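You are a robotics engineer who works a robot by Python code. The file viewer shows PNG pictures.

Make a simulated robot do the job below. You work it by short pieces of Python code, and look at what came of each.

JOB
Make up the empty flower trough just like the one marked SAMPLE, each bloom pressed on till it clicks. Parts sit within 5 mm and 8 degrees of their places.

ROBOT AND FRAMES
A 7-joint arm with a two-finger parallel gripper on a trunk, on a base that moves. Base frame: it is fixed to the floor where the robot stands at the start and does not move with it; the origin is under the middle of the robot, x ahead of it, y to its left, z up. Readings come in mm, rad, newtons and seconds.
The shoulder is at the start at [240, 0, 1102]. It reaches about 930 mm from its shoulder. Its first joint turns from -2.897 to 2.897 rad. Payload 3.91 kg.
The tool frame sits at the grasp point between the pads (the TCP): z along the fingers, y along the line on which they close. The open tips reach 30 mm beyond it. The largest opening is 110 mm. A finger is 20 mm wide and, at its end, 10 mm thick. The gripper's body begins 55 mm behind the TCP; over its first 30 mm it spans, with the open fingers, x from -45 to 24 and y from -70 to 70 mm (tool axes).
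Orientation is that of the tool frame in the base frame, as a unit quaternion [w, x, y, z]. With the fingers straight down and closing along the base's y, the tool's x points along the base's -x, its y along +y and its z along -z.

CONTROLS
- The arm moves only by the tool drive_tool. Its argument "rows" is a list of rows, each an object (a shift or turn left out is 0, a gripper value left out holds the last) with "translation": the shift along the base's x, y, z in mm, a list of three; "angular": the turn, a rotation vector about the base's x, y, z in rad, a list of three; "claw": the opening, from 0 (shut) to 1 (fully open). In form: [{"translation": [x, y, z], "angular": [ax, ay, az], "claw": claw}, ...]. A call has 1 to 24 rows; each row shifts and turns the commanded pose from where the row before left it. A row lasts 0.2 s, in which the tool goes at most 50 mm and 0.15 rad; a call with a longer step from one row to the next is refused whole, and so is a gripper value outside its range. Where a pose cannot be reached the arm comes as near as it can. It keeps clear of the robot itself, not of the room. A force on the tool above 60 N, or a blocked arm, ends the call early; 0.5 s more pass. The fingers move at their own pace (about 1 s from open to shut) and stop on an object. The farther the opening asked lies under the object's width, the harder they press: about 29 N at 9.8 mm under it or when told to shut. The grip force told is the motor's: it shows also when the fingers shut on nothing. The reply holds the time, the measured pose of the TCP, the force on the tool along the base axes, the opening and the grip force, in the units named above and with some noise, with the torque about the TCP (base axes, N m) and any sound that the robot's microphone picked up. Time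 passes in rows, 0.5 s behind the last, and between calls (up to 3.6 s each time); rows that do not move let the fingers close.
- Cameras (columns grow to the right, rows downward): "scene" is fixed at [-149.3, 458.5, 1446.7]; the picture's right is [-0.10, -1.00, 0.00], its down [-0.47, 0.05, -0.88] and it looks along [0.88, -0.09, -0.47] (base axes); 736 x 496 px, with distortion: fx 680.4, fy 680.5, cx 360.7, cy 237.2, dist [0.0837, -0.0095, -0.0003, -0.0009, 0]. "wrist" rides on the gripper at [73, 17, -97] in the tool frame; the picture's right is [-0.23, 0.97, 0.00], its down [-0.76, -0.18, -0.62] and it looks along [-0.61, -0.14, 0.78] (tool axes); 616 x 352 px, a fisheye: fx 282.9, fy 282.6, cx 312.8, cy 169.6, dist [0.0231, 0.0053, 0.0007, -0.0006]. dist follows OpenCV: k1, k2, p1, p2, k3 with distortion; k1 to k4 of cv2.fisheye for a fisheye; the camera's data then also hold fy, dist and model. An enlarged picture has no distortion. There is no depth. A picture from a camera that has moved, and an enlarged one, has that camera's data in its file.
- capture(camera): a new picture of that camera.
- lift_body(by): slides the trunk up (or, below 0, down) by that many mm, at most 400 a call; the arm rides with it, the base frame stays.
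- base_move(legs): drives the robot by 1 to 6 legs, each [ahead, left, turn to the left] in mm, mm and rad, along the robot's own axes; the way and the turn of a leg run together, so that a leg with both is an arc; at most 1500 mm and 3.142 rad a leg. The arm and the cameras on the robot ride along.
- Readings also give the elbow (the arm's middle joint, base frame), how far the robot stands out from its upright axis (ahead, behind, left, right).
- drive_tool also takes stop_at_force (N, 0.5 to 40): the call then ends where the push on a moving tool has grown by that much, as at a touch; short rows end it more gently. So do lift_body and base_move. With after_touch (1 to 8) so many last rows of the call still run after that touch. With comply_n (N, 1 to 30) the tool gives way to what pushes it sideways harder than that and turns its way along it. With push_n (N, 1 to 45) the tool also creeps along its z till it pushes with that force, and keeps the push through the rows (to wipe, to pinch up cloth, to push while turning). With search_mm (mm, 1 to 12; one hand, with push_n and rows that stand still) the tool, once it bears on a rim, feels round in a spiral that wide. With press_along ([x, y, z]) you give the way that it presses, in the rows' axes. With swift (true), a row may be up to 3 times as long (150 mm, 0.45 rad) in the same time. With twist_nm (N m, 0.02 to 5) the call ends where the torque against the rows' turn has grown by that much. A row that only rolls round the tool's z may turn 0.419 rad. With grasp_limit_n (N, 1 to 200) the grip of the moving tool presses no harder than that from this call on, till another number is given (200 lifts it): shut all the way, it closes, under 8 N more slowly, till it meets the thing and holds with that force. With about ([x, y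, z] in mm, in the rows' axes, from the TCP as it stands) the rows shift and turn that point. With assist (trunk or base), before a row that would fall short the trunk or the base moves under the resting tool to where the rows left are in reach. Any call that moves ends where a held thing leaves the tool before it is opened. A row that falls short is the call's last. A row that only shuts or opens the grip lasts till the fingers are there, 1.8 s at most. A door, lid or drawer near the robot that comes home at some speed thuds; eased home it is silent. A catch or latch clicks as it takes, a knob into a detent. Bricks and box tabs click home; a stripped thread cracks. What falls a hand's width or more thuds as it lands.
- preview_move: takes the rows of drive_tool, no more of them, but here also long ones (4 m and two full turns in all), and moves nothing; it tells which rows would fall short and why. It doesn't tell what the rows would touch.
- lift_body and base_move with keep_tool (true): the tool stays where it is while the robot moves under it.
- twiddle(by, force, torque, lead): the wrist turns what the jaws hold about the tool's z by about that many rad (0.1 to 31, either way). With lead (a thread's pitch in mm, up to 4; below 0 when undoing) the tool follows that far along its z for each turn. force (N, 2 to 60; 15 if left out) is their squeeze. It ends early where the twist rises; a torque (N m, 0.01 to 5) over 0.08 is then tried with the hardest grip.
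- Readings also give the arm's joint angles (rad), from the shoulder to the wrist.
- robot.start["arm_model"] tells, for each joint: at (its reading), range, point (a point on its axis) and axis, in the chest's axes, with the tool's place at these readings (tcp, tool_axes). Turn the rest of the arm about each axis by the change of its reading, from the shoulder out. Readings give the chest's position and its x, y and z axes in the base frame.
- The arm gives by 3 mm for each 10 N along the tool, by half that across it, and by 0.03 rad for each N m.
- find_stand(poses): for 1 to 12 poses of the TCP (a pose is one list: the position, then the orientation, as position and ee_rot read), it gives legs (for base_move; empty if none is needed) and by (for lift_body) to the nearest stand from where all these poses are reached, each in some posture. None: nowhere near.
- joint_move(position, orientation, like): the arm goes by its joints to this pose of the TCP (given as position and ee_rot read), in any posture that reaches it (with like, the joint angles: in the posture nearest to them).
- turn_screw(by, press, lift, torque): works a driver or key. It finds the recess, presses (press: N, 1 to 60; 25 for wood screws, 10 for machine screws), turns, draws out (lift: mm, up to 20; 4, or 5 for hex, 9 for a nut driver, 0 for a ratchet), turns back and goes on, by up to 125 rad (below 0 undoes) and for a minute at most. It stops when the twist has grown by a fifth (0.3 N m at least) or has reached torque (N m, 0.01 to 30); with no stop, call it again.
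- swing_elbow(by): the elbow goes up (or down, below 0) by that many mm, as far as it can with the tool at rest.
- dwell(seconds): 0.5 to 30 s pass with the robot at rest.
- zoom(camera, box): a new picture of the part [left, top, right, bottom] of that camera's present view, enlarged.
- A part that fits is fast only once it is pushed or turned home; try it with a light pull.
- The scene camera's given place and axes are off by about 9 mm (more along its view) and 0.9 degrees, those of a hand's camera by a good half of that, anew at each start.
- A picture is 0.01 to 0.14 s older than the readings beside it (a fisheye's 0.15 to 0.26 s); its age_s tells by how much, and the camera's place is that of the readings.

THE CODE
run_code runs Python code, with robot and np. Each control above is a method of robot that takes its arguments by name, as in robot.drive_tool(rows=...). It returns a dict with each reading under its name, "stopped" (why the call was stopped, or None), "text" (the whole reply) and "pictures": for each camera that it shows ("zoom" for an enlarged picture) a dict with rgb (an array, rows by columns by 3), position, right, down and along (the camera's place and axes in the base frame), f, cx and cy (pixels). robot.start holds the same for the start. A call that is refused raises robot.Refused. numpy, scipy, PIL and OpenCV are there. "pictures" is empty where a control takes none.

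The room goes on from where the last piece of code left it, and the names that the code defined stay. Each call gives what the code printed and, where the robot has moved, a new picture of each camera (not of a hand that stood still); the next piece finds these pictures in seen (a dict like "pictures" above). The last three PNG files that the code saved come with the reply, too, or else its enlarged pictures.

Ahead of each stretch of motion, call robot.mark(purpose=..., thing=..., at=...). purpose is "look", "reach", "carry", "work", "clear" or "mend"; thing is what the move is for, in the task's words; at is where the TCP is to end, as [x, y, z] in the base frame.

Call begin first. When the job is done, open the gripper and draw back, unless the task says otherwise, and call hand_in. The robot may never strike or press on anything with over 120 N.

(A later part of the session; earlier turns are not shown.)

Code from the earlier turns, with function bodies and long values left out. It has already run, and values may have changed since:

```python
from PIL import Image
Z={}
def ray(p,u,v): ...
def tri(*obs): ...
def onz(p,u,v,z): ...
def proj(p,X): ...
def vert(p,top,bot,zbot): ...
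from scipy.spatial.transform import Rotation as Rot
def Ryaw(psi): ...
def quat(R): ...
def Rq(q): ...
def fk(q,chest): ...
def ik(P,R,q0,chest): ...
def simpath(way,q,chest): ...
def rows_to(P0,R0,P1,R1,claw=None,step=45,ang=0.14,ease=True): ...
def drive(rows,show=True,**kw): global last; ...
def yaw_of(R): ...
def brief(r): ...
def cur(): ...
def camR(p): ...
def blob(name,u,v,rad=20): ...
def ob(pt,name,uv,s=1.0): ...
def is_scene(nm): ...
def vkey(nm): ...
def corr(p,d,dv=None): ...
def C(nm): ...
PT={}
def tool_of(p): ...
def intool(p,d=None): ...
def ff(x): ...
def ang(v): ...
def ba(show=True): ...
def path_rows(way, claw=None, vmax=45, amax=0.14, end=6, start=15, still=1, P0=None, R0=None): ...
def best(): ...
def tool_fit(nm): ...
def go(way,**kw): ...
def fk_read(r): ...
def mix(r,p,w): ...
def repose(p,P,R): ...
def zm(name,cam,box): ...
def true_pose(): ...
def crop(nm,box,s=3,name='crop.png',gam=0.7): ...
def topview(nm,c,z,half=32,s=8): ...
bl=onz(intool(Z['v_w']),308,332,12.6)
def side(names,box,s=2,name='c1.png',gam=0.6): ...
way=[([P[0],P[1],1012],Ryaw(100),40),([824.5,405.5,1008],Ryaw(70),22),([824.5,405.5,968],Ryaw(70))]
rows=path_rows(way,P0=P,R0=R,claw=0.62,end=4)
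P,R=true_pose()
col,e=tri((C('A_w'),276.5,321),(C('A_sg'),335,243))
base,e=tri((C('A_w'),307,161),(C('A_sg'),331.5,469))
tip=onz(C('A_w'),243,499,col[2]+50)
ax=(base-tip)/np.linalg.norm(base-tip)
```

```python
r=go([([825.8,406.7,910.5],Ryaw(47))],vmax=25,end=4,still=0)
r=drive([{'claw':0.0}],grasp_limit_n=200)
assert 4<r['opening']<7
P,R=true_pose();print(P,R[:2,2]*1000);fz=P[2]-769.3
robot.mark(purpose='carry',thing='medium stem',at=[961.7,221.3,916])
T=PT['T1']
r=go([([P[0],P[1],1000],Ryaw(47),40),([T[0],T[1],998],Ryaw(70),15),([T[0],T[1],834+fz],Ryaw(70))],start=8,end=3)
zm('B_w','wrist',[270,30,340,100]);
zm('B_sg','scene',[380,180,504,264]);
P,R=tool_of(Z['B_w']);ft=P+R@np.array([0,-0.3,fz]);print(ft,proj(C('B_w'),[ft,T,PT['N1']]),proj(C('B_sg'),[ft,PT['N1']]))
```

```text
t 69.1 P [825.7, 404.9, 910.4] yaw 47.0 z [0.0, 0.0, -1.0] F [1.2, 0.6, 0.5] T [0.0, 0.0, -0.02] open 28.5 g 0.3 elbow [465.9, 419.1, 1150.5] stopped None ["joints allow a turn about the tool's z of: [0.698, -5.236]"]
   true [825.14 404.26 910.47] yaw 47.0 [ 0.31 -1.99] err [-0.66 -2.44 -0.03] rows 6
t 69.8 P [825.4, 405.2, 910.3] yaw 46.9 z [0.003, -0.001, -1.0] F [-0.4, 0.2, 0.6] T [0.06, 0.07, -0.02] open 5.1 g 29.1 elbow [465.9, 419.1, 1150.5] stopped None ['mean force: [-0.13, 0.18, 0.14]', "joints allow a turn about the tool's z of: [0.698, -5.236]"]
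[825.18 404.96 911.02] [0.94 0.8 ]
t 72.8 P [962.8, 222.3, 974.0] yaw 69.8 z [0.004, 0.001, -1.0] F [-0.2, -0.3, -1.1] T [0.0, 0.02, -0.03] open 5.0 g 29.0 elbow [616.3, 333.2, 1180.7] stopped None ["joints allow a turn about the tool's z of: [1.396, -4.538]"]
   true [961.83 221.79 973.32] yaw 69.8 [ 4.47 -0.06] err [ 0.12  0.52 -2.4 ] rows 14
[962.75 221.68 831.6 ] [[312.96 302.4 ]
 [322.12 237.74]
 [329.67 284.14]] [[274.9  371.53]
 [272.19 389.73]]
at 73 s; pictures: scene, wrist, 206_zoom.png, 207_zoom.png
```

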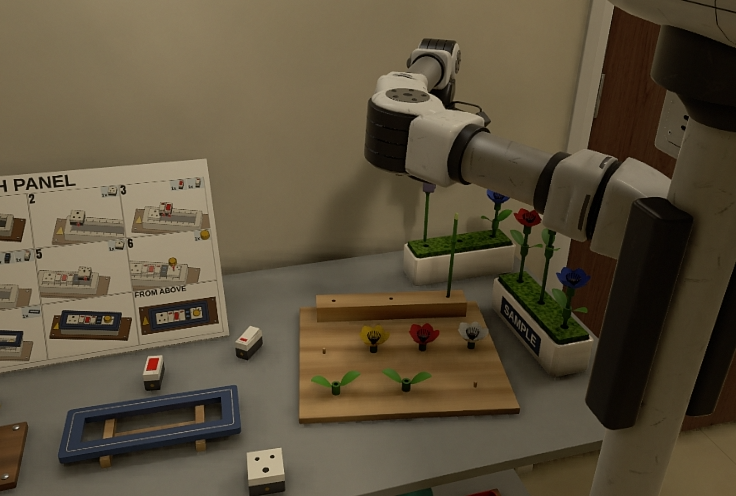

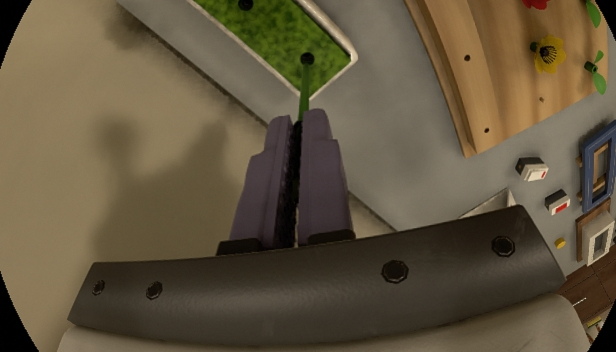

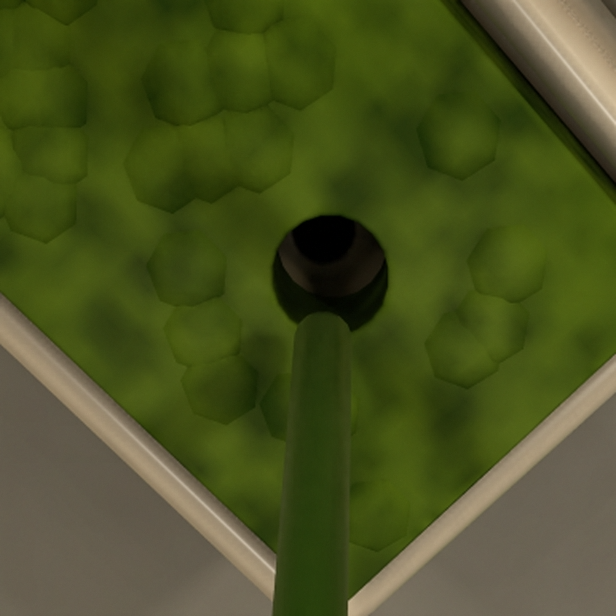

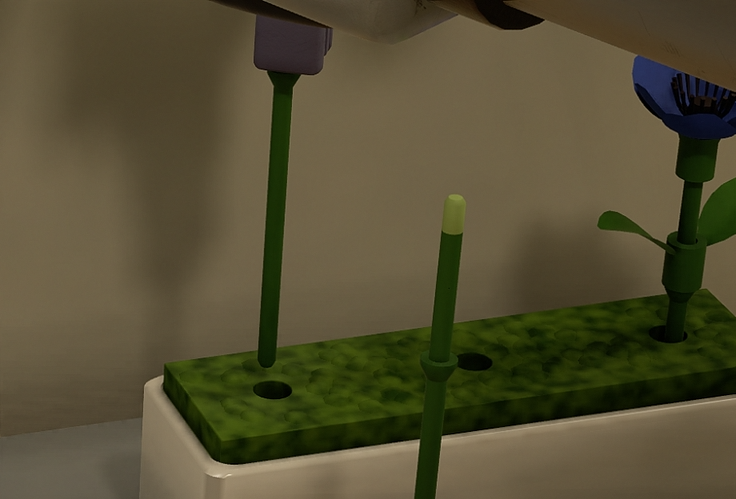

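```python
ft,e=tri((C('B_w'),322.5,331),(C('B_sg'),266.5,364.5));ftl=R.T@(ft-P);print(ft,e,ftl)
H=onz(C('B_w'),324.5,233,811.8);print(H,onz(C('B_w'),330.5,274,825.7),PT['N1'],PT['T1'])
d=(H+PT['T1'])/2-ft;print(d)
```

```text
[963.2  224.24 833.95] [0.22, 0.22] [ -2.57   0.16 139.37]
[961.21 221.   811.8 ] [960.67 221.72 825.7 ] [961.31 222.52 825.75] [961.71 221.27 811.81]
[ -1.73  -3.11 -22.14]
at 73 s; pictures: none, as the robot has not moved
```

```python
rows=[{'translation':[d[0]*.6,d[1]*.6,-3]},{'translation':[d[0]*.4,d[1]*.4,-4]}]+[{'translation':[0,0,-5]}]*9+[{'translation':[0,0,-3]},{'translation':[0,0,-2]},{'translation':[0,0,-2]},{'translation':[0,0,-1.5]},{}]
r=drive(rows,stop_at_force=4)
P,R=true_pose();print(P,R[:2,2]*1000,'foot',P+R@ftl)
zm('C_w','wrist',[265,45,345,125]);
zm('C_sg','scene',[380,180,504,264]);
```

```text
t 76.7 P [959.5, 217.8, 916.6] yaw 69.8 z [0.006, -0.001, -1.0] F [0.1, 0.4, 0.3] T [-0.01, 0.02, -0.01] open 5.0 g 29.2 elbow [619.2, 330.6, 1152.5] stopped stopped in row 16: the force on the tool changed by as much as was asked; the commanded pose now lies on the row's line, as far along as the tool got ["joints allow a turn about the tool's z of: [1.396, -4.538]", "stopped in row 16: the force on the tool changed by as much as was asked; the commanded pose now lies on the row's line, as far along as the tool got"]
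[959.82 218.35 915.64] [ 4.81 -1.4 ] foot [961.23 220.62 776.27]
at 77 s; pictures: scene, wrist, 211_zoom.png, 212_zoom.png
```

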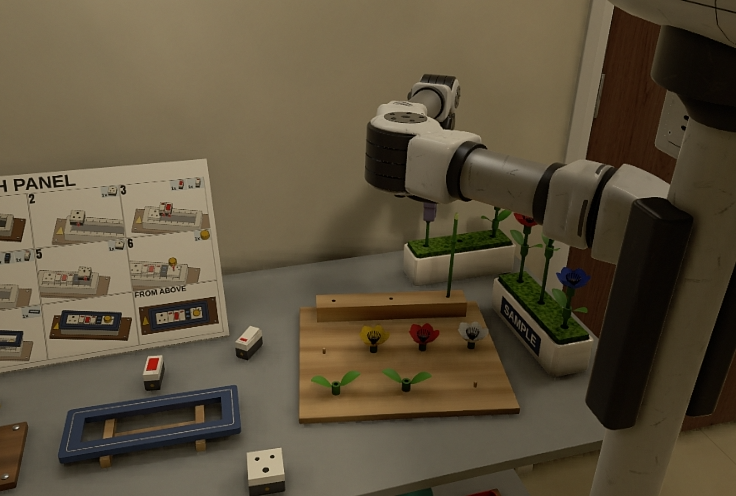

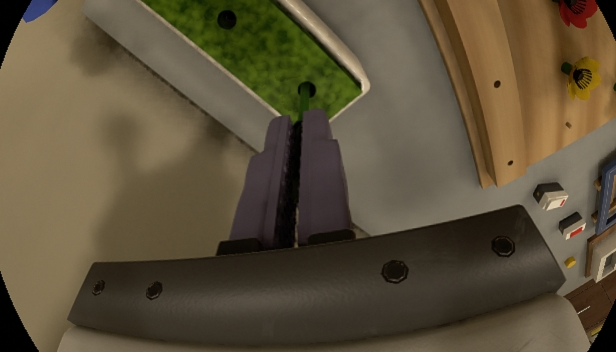

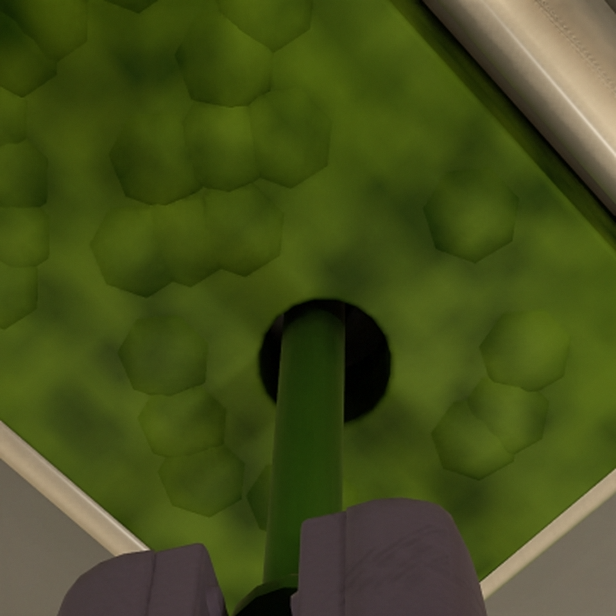

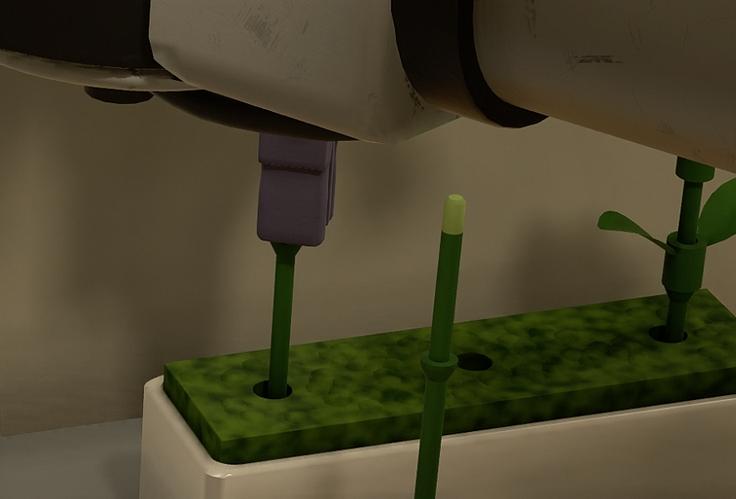

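```python
L=onz(C('t_lf'),228.5,323,786.3);A,B=onz(C('t_lf'),285,17,800.5),onz(C('t_lf'),268,587,800.5);a=ang(B-A);print(L,PT['L1'],a,(A+B)/2)
L=(L+PT['L1'])/2
robot.mark(purpose='clear',thing='medium stem',at=[960,218,985])
r=drive([{'claw':0.22}],grasp_limit_n=20)
zm('D_w','wrist',[245,75,355,210]);
P,R=true_pose()
robot.mark(purpose='reach',thing='leaf pair',at=[L[0],L[1],806])
way=[([P[0],P[1],1005],Ryaw(70),35),([760,340,1000],Ryaw(88),60),([L[0],L[1],915],Ryaw(a),40),([L[0],L[1],842],Ryaw(a))]
r=go(way,claw=0.24,end=4,start=12)
zm('E_w','wrist',[230,30,380,180]);
print(proj(C('E_w'),L))
```

```text
[626.05 417.   786.3 ] [625.65 417.   786.71] 96.22214250701425 [626.22 416.82 800.5 ]
t 77.5 P [959.5, 217.8, 916.6] yaw 69.8 z [0.006, -0.001, -1.0] F [0.5, -0.3, 0.2] T [-0.01, 0.02, -0.01] open 24.2 g 0.0 elbow [619.2, 330.6, 1152.5] stopped None ['mean force: [-0.08, 0.07, 0.11]', "joints allow a turn about the tool's z of: [1.396, -4.538]"]
t 81.4 P [623.7, 416.2, 841.8] yaw 96.0 z [0.001, -0.001, -1.0] F [-0.4, -0.8, -0.6] T [-0.01, -0.04, 0.02] open 27.2 g 0.1 elbow [271.9, 422.3, 1126.7] stopped None ["joints allow a turn about the tool's z of: [1.571, -4.538]"]
   true [623.98 416.6  841.42] yaw 96.0 [ 1.61 -0.35] err [-1.86 -0.4  -0.58] rows 18
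[[293.45 347.32]]
at 81 s; pictures: scene, wrist, 215_zoom.png, 220_zoom.png
```

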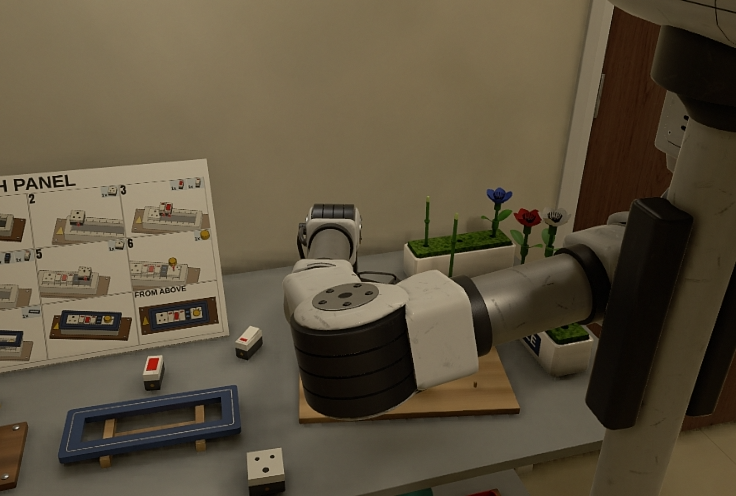

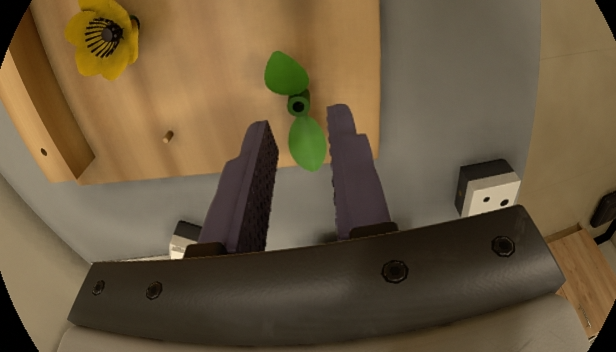

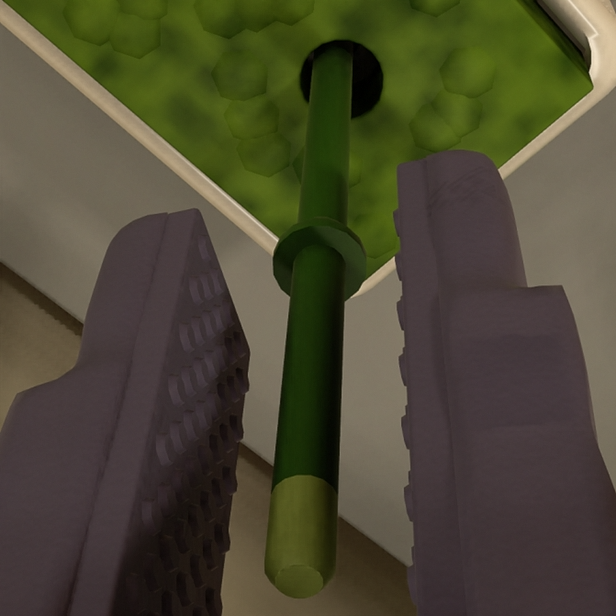

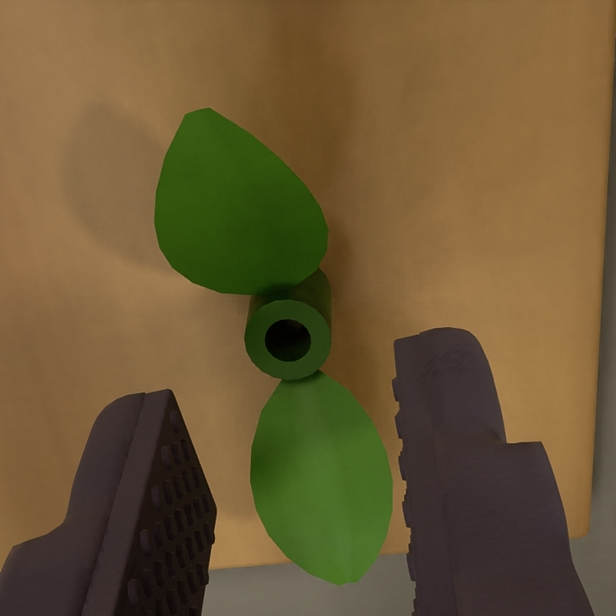

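```python
zm('E_sg','scene',[400,180,524,264]);
L=onz(C('E_w'),288,340,786.3);A,B=onz(C('E_w'),198,111,800.5),onz(C('E_w'),347,583,800.5);a=ang(B-A);print(L,a)
tipm=onz(C('D_w'),299,581,930.2);print('tip',tipm)
r=go([([L[0],L[1],805.5],Ryaw(a))],vmax=20,end=4,still=0)
r=drive([{'claw':0.0}],grasp_limit_n=20)
assert 10<r['opening']<15
P,R=true_pose();sz=P[2]-786.2;dyaw=a-yaw_of(R);print(P,R[:2,2]*1000,dyaw)
robot.mark(purpose='carry',thing='leaf pair',at=[961,220,916])
Rt=Ryaw(115.4-dyaw)
way=[([P[0],P[1],925],Ryaw(a),55),([760,340,1015],Ryaw(105),60),([961,219.5,1012],Rt,25),([961,219.5,930.2+16+sz+7],Rt)]
r=go(way,end=3,start=8)
zm('F_w','wrist',[250,60,350,190]);
zm('F_sg','scene',[380,160,504,244]);
```

```text
[626.49 415.83 786.3 ] 96.6975256152619
tip [962.69 221.51 930.2 ]
t 82.7 P [627.9, 417.6, 806.8] yaw 97.0 z [0.001, -0.001, -1.0] F [-1.2, -0.8, -0.4] T [0.05, -0.02, 0.03] open 27.2 g 0.0 elbow [280.8, 420.8, 1106.0] stopped None ["joints allow a turn about the tool's z of: [1.571, -4.712]"]
   true [628.31 417.52 805.98] yaw 97.0 [ 1.34 -1.09] err [1.82 1.69 0.48] rows 4
t 83.9 P [627.6, 417.1, 807.1] yaw 96.9 z [-0.003, -0.003, -1.0] F [-2.4, -0.3, 0.6] T [-0.03, 0.12, 0.03] open 12.5 g 17.1 elbow [280.2, 419.6, 1105.9] stopped None ['mean force: [-1.05, -0.21, 0.39]', "joints allow a turn about the tool's z of: [1.571, -4.712]"]
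[627.44 417.32 806.06] [-2.4  -1.94] -0.34222488130548356
t 87.8 P [962.3, 219.2, 972.1] yaw 115.4 z [-0.004, 0.0, -1.0] F [-0.7, 0.6, 1.1] T [0.02, 0.02, 0.02] open 12.1 g 16.3 elbow [619.0, 328.6, 1186.9] stopped None ["joints allow a turn about the tool's z of: [2.269, -3.665]"]
   true [962.13 218.93 971.51] yaw 115.4 [-3.74  0.36] err [ 1.13 -0.57 -1.55] rows 19
at 88 s; pictures: scene, wrist, 222_zoom.png, 231_zoom.png, 232_zoom.png
```

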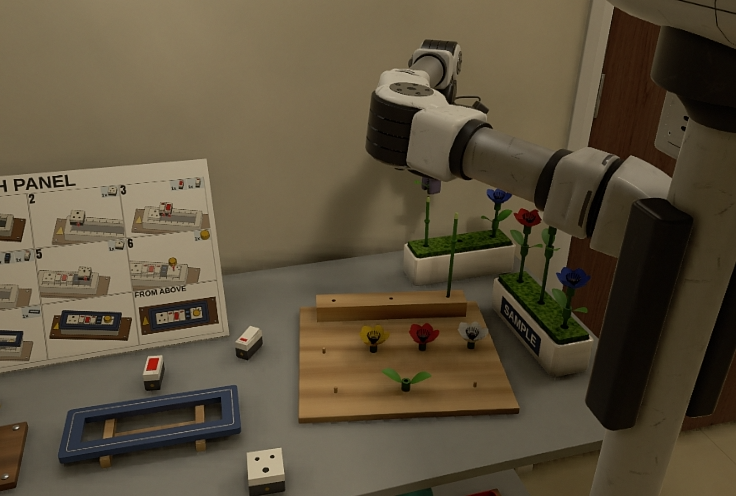

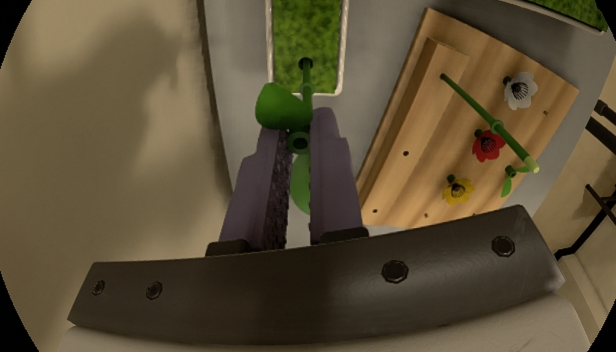

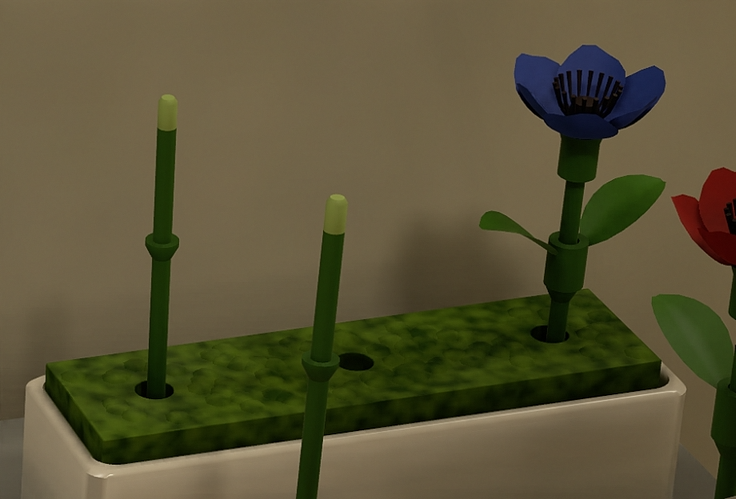

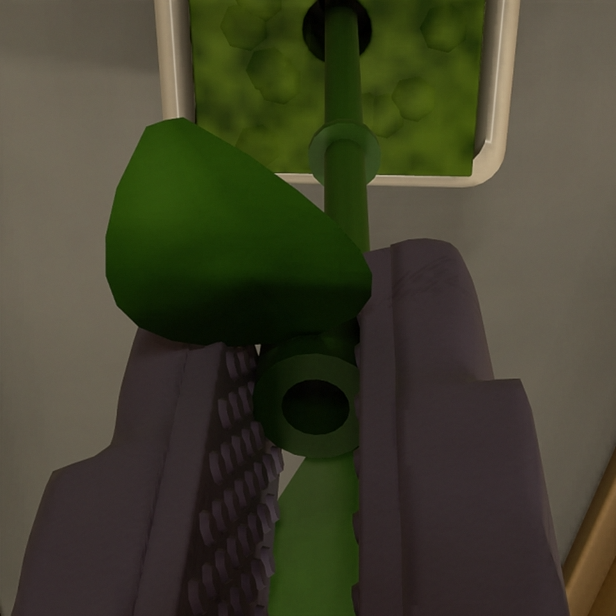

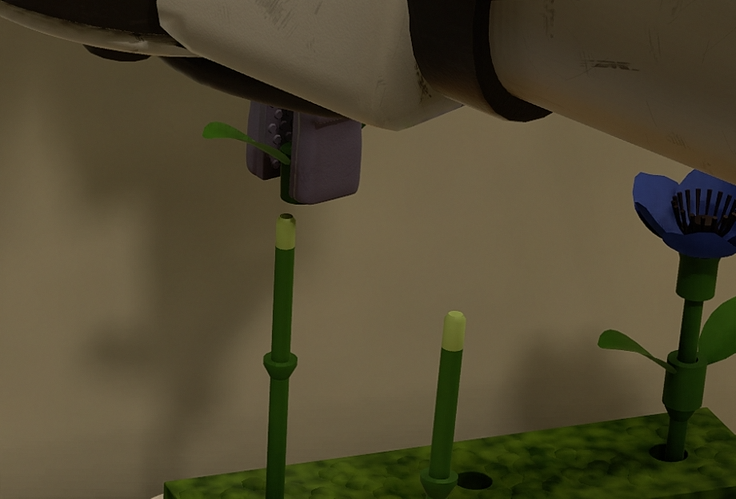

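```python
P,R=tool_of(Z['F_w']);it=intool(Z['F_w'])
sl=onz(it,315,407,sz);print('sleeve in tool',sl,ang(onz(it,165,121,sz-14.4)-sl))
sb=P+R@(sl+[0,0,16]);print('sleeve bottom',sb,proj(C('F_sg'),sb))
col,e=tri((C('F_w'),344.5,157),(C('F_sg'),280,360));print('collar',col,e)
def tip_from(wn,a,b,sn,uv):
    o,d1=ray(C(wn),*a);_,d2=ray(C(wn),*b);nn=np.cross(d1,d2);o2,d=ray(C(sn),*uv);return o2+d*np.dot(o-o2,nn)/np.dot(d,nn)
print('tip',tip_from('F_w',(341.5,40),(347,228),'F_sg',(286.5,216)))
crop('F_sg',(220,130,360,260),6,'c1.png',0.6)
```

```text
sleeve in tool [-0.95 -0.56 19.86] -2.5182716603917203
sleeve bottom [962.09 220.04 935.65] [[297.99 195.78]]
collar [959.14 222.98 880.35] [0.31, 0.31]
tip [957.69 224.21 930.99]
at 88 s; pictures: c1.png
```

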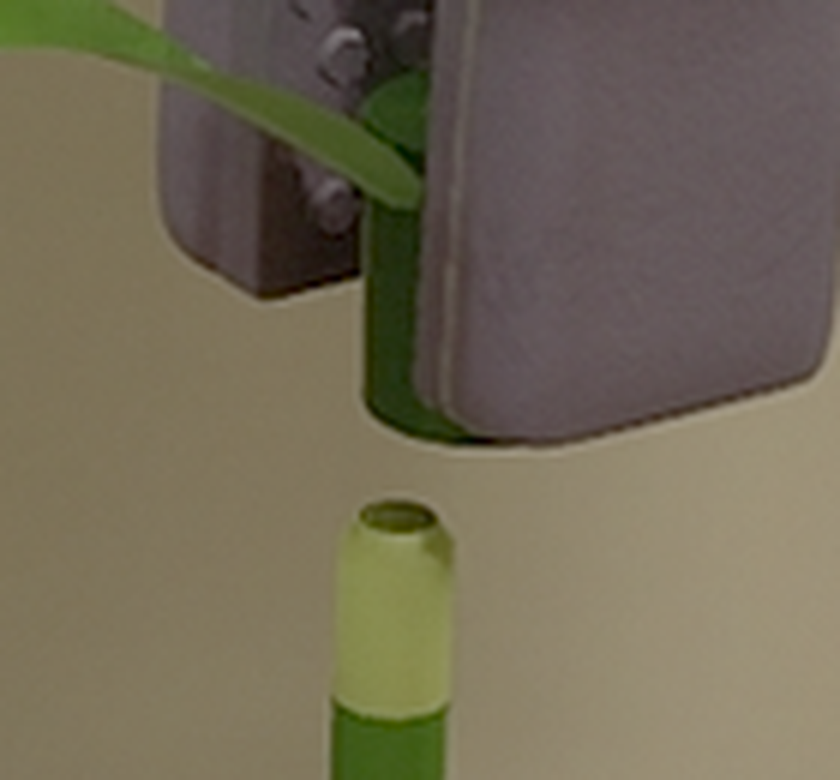

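```python
P,R=true_pose()
r=drive([{'translation':[-3.1,3.3,-0.6]},{'translation':[-1.6,1.7,-1.0]},{}])
zm('G_w','wrist',[250,60,350,190]);zm('G_sg','scene',[380,160,504,244]);
P,R=tool_of(Z['G_w']);slb=sl+[0.9,0,16];sb=P+R@slb;print('sleeve bottom',sb,proj(C('G_sg'),sb))
crop('G_sg',(220,130,360,260),6,'c1.png',0.6);crop('G_w',(0,0,616,616),1,'c2.png',0.7)
print(proj(C('G_w'),[col,col*0.4+0.6*np.array([957.69,224.21,930.99])]))
```

```text
t 88.5 P [958.1, 221.9, 970.6] yaw 115.4 z [-0.004, 0.0, -1.0] F [0.2, 0.8, -0.5] T [-0.01, 0.01, 0.01] open 12.1 g 16.9 elbow [611.7, 335.1, 1188.3] stopped None ["joints allow a turn about the tool's z of: [2.269, -3.665]"]
sleeve bottom [958.54 223.42 933.74] [[288.98 206.64]]
[[322.41 131.45]
 [323.12 231.29]]
at 89 s; pictures: scene, wrist, c1.png, c2.png
```

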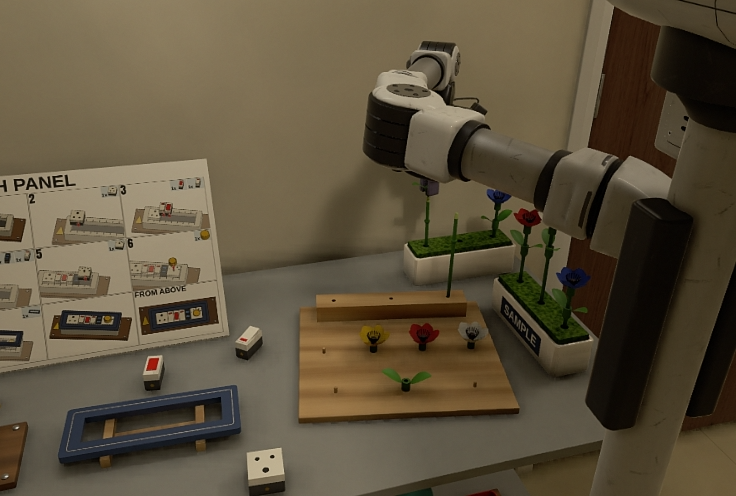

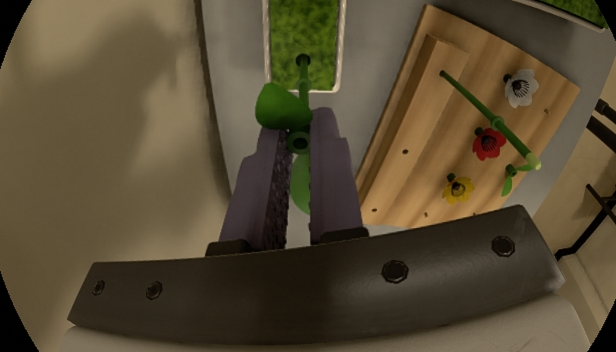

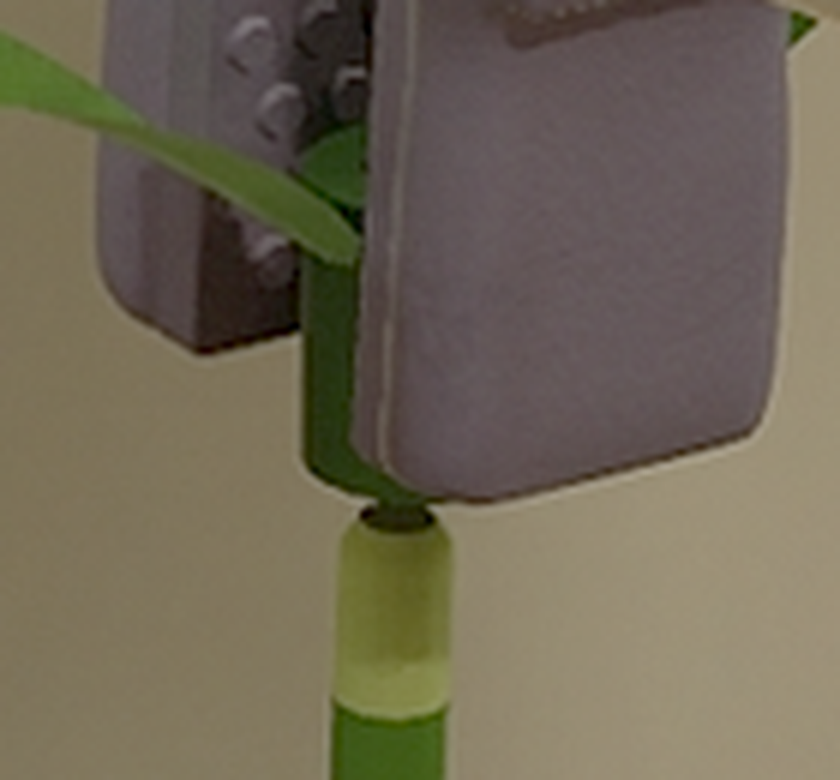

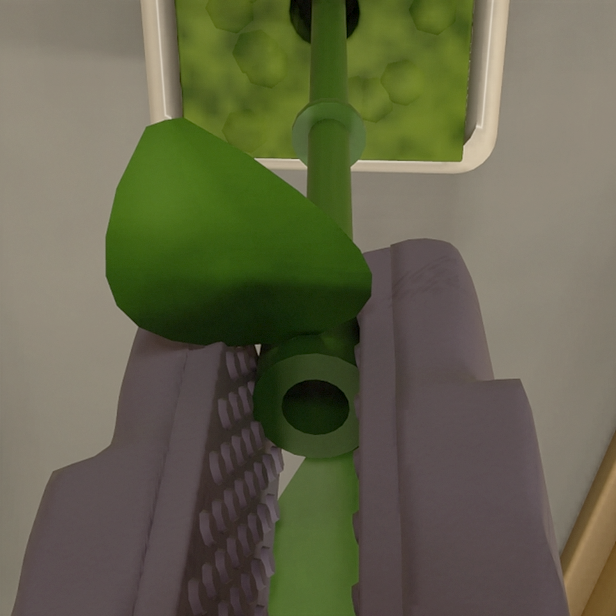

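```python
rows=[{'translation':[-2.2,1.7,-0.3]},{'translation':[0,0,-3]},{'translation':[0,0,-4]}]+[{'translation':[0.35,-0.3,-4.95]}]*8+[{'translation':[0,0,-4]},{'translation':[0,0,-2]},{'translation':[0,0,-1]},{}]
r=drive(rows,stop_at_force=4)
P,R=true_pose();print(P,R[:2,2]*1000,'sleeve bottom',P+R@slb)
zm('H_w','wrist',[240,70,360,220]);zm('H_sg','scene',[380,180,504,264]);
```

```text
t 91.7 P [957.1, 223.7, 918.4] yaw 115.4 z [-0.004, 0.0, -1.0] F [-0.3, 0.3, -0.3] T [-0.01, 0.01, 0.04] open 12.1 g 16.7 elbow [616.1, 333.5, 1161.9] stopped None ["joints allow a turn about the tool's z of: [2.269, -3.665]"]
[957.41 222.83 917.24] [-2.91  0.4 ] sleeve bottom [957.79 223.13 881.38]
at 92 s; pictures: scene, wrist, 241_zoom.png, 242_zoom.png
```

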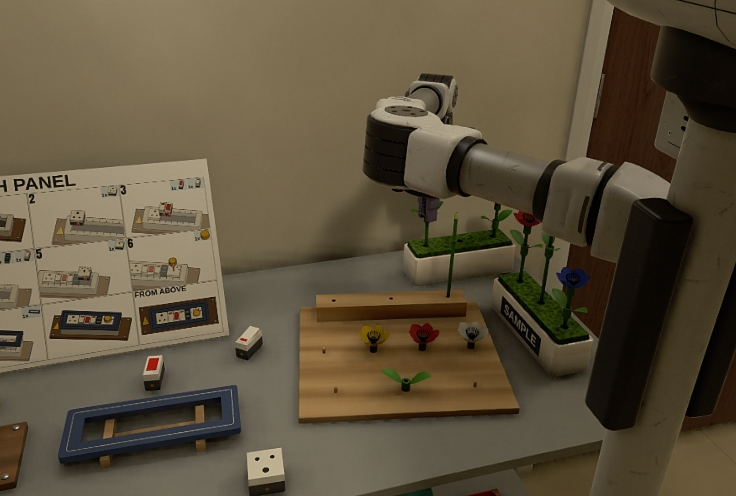

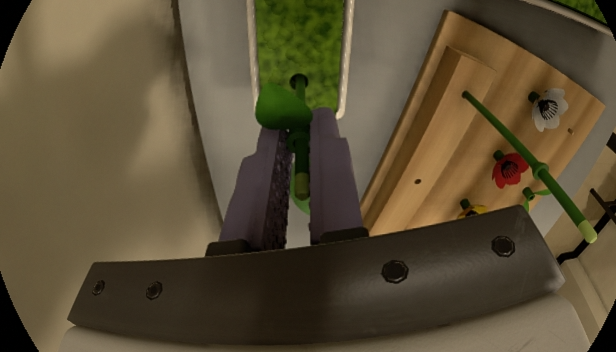

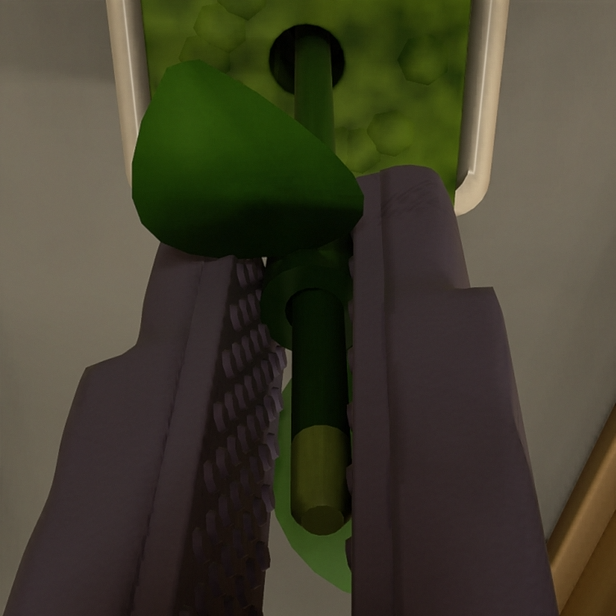

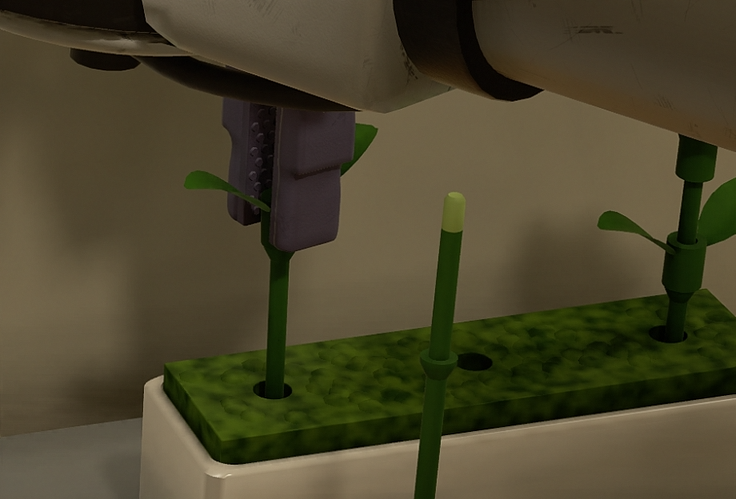

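```python
r=drive([{'translation':[3.0,-2.0,-1.0]},{}])
P,R=true_pose();print('sleeve bottom',P+R@slb)
robot.mark(purpose='clear',thing='leaf pair',at=[960,221,985])
r=drive([{'claw':0.25}])
zm('I_w','wrist',[240,60,360,235]);
P,R=true_pose();F=PT['Fr']
robot.mark(purpose='reach',thing='red bloom',at=[F[0],F[1],808])
way=[([P[0],P[1],1010],Ryaw(115),40),([F[0],F[1],1010],Ryaw(90),60),([F[0],F[1],856],Ryaw(90))]
rows=path_rows(way,P0=P,R0=R,claw=0.25,end=4,start=12)
for row in rows[7:]: row['claw']=0.62
r=drive(rows);P,R=true_pose();print(P,R[:2,2]*1000)
zm('J_w','wrist',[230,35,380,185]);
zm('J_lf','wrist',[425,60,510,185]);
print(proj(C('J_w'),F))
```

```text
t 92.3 P [961.4, 221.4, 918.1] yaw 115.4 z [-0.004, 0.0, -1.0] F [-0.1, 0.6, 1.6] T [0.03, 0.01, 0.0] open 12.1 g 16.3 elbow [618.9, 329.2, 1162.1] stopped None ["joints allow a turn about the tool's z of: [2.269, -3.665]"]
sleeve bottom [962.25 221.47 880.95]
t 93.1 P [961.3, 221.3, 915.9] yaw 115.4 z [-0.004, 0.0, -1.0] F [-0.2, 0.2, 0.6] T [0.01, -0.01, 0.01] open 27.2 g 0.1 elbow [617.9, 329.7, 1159.4] stopped None ['mean force: [0.01, 0.41, 1.13]', "joints allow a turn about the tool's z of: [2.269, -3.665]"]
t 96.5 P [717.2, 268.7, 856.0] yaw 90.4 z [0.004, 0.001, -1.0] F [-0.6, -0.2, -0.2] T [0.0, 0.0, 0.01] open 67.7 g 0.1 elbow [401.9, 433.0, 1134.2] stopped None ["joints allow a turn about the tool's z of: [1.92, -4.189]"]
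[717.91 269.08 855.42] [5.72 1.94]
[[310.52 311.83]]
at 97 s; pictures: scene, wrist, 247_zoom.png, 251_zoom.png, 252_zoom.png
```

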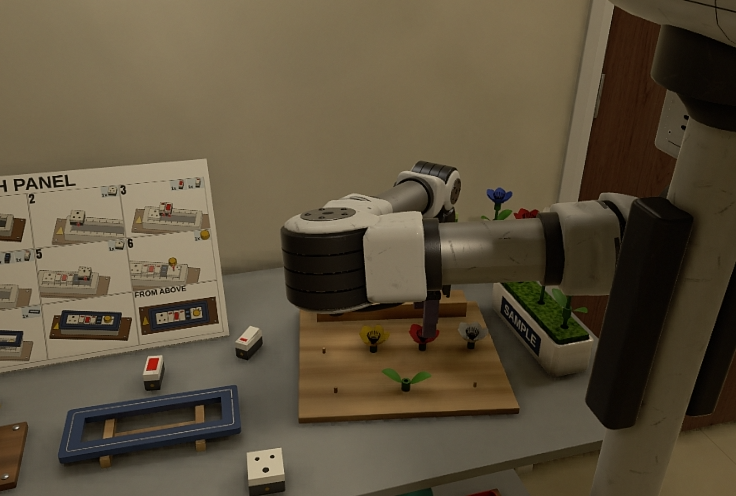

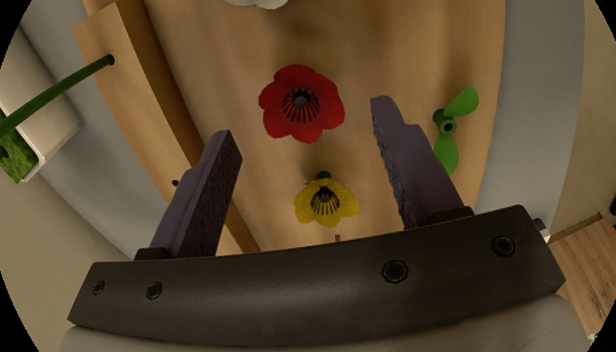

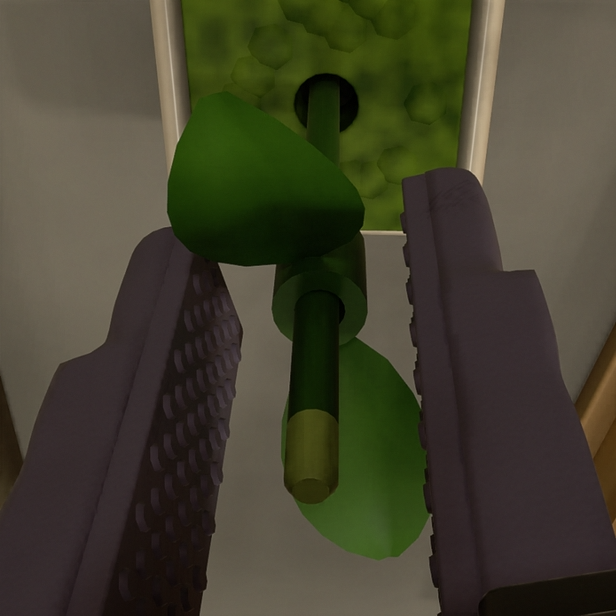

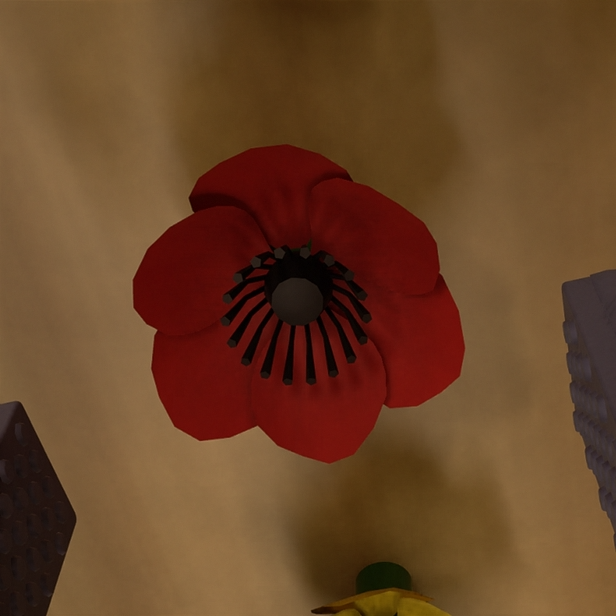

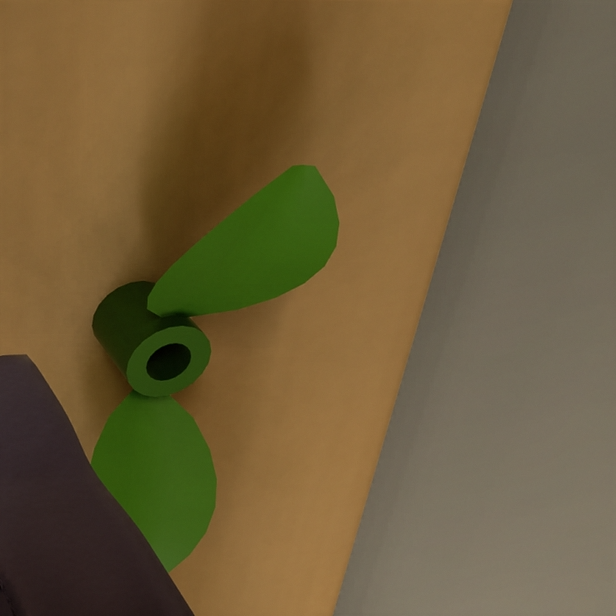

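```python
CMD=[(P+np.array([F[0],F[1],856]))/2,Rot.from_matrix(np.stack([R,Ryaw(90)])).mean().as_matrix()]
_drive=drive
def drive(rows,**kw):
    r=_drive(rows,**kw)
    for row in rows:
        CMD[0]=CMD[0]+np.array(row.get('translation',[0,0,0]));CMD[1]=Rot.from_rotvec(row.get('angular',[0,0,0])).as_matrix()@CMD[1]
    Pm,Rm=true_pose();w=0.3 if any(np.linalg.norm(row.get('translation',[0]))>0 for row in rows) else 0
    if r['stopped']: CMD[0][2]=Pm[2]
    CMD[0]=(1-w)*CMD[0]+w*Pm;CMD[1]=Rot.from_matrix(np.stack([CMD[1],Rm])).mean(weights=[1-w,w+1e-9]).as_matrix()
    return r
def go(way,claw2=None,**kw):
    dk={k:kw.pop(k) for k in list(kw) if k in ('stop_at_force','grasp_limit_n')}
    rows=path_rows(way,P0=CMD[0],R0=CMD[1],**kw)
    if claw2:
        for row in rows[claw2[0]:]: row['claw']=claw2[1]
    r=drive(rows,**dk);P,R=true_pose();print('   true',P,'yaw %.1f'%yaw_of(R),R[:2,2]*1000,'err',P-np.array(way[-1][0]),'rows',len(rows));return r
B=onz(C('J_w'),297,300.5,796.3);print(B,'L2',onz(C('J_lf'),168,362,786.3))
tipm=onz(C('I_w'),311,490,930.2);print('tip',tipm)
r=go([([B[0]-0.6,B[1],808.5],Ryaw(90))],vmax=20,end=4,still=0)
r=drive([{'claw':0.0}],grasp_limit_n=15)
assert 45<r['opening']<52
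P,R=true_pose();bz=P[2]-796.3;print(P,R[:2,2]*1000)
zm('K_w','wrist',[220,65,380,225]);
robot.mark(purpose='carry',thing='red bloom',at=[961,221,959])
Rt=Ryaw(100);T=tipm-[0.7,0,0];Q=CMD[0]
way=[([Q[0],Q[1],1020],Ryaw(90),60),([T[0],T[1],1020],Rt,25),([T[0],T[1],930.2+26.1+bz+8],Rt)]
r=go(way,end=3,start=7)
zm('L_w','wrist',[220,65,380,225]);zm('L_w2','wrist',[265,35,345,115]);
zm('L_sg','scene',[380,160,504,244]);
```

```text
[719.09 267.51 796.3 ] L2 [627.01 309.18 786.3 ]
tip [960.34 224.39 930.2 ]
t 97.8 P [718.1, 266.0, 810.5] yaw 89.8 z [0.004, 0.001, -1.0] F [0.5, 0.3, 0.5] T [0.03, 0.02, -0.03] open 67.7 g 0.0 elbow [407.5, 427.2, 1112.5] stopped None ["joints allow a turn about the tool's z of: [2.094, -4.363]"]
   true [716.86 265.83 809.38] yaw 89.9 [3.96 0.62] err [-1.63 -1.68  0.88] rows 5
t 99.2 P [718.1, 266.4, 810.4] yaw 89.8 z [0.004, 0.001, -1.0] F [-0.5, -0.1, 0.6] T [-0.06, -0.01, -0.01] open 48.5 g 14.1 elbow [407.5, 427.2, 1112.5] stopped None ['mean force: [0.07, 0.02, -0.03]', "joints allow a turn about the tool's z of: [2.094, -4.363]"]
[717.29 266.85 809.51] [5.04 1.72]
t 102.8 P [958.7, 225.2, 978.6] yaw 99.7 z [0.005, -0.004, -1.0] F [-0.7, 1.1, 0.6] T [0.02, 0.02, 0.0] open 48.5 g 14.1 elbow [614.7, 334.4, 1190.1] stopped None ["joints allow a turn about the tool's z of: [1.92, -4.014]"]
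   true [958.67 224.27 978.12] yaw 99.7 [ 4.58 -4.17] err [-0.97 -0.12  0.61] rows 17
at 103 s; pictures: scene, wrist, 264_zoom.png, 265_zoom.png, 266_zoom.png
```

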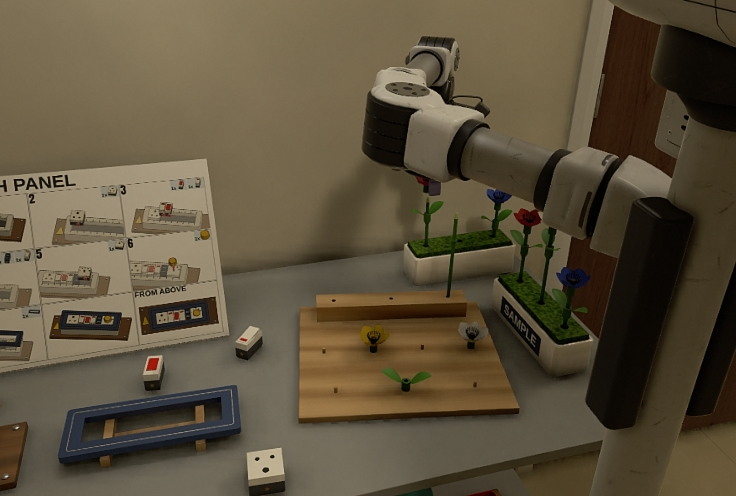

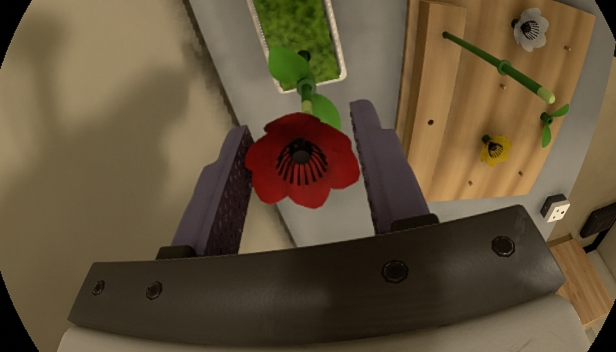

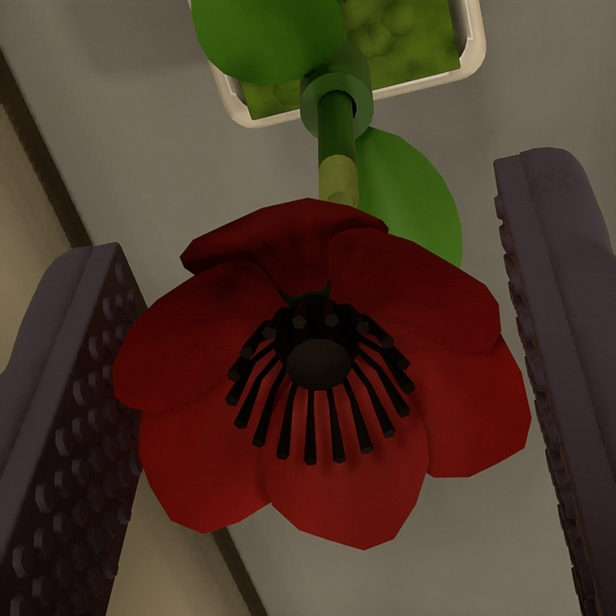

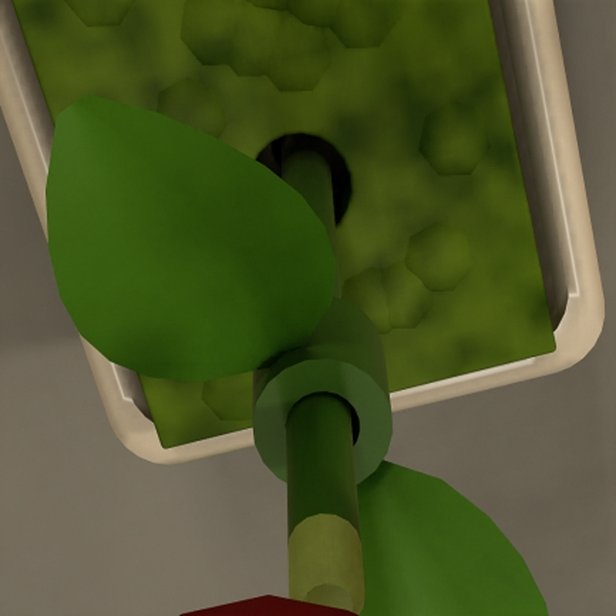

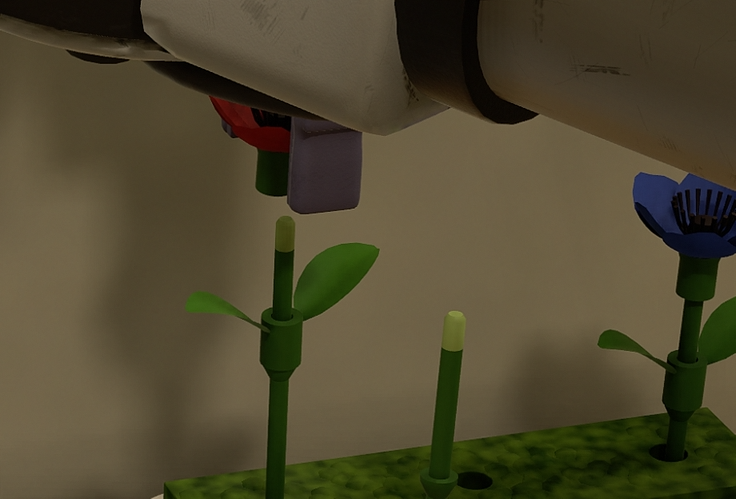

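```python
P,R=tool_of(Z['L_w']);bl=onz(intool(Z['L_w']),319,364.5,bz);print(bl)
sb=P+R@(bl+[0,0,26.1]);print('socket',sb,proj(C('L_sg'),sb))
tip,e=tri((C('L_w2'),327,607),(C('L_sg'),285.5,218.5));print('tip',tip,e)
print('ring',tri((C('L_w2'),325.5,546),(C('L_sg'),284.5,247)))
print(proj(C('L_sg'),[P+R@np.array([a*9.5,b*24.4,30]) for b in (-1,1) for a in (-1,1)]))
side(['K_w','L_w','v_w'],(70,130,560,570),1,'c1.png',0.55)
crop('L_sg',(200,90,380,260),5,'c2.png',0.6)
```

```text
[-4.08 -0.79 13.21]
socket [958.94 228.26 938.79] [[274.09 191.68]]
tip [956.65 224.49 930.5 ] [0.23, 0.23]
ring (array([956.93, 224.12, 920.62]), [0.33, 0.33])
[[232.78 135.45]
 [290.3  129.  ]
 [287.68 199.51]
 [346.95 192.6 ]]
at 103 s; pictures: c1.png, c2.png
```

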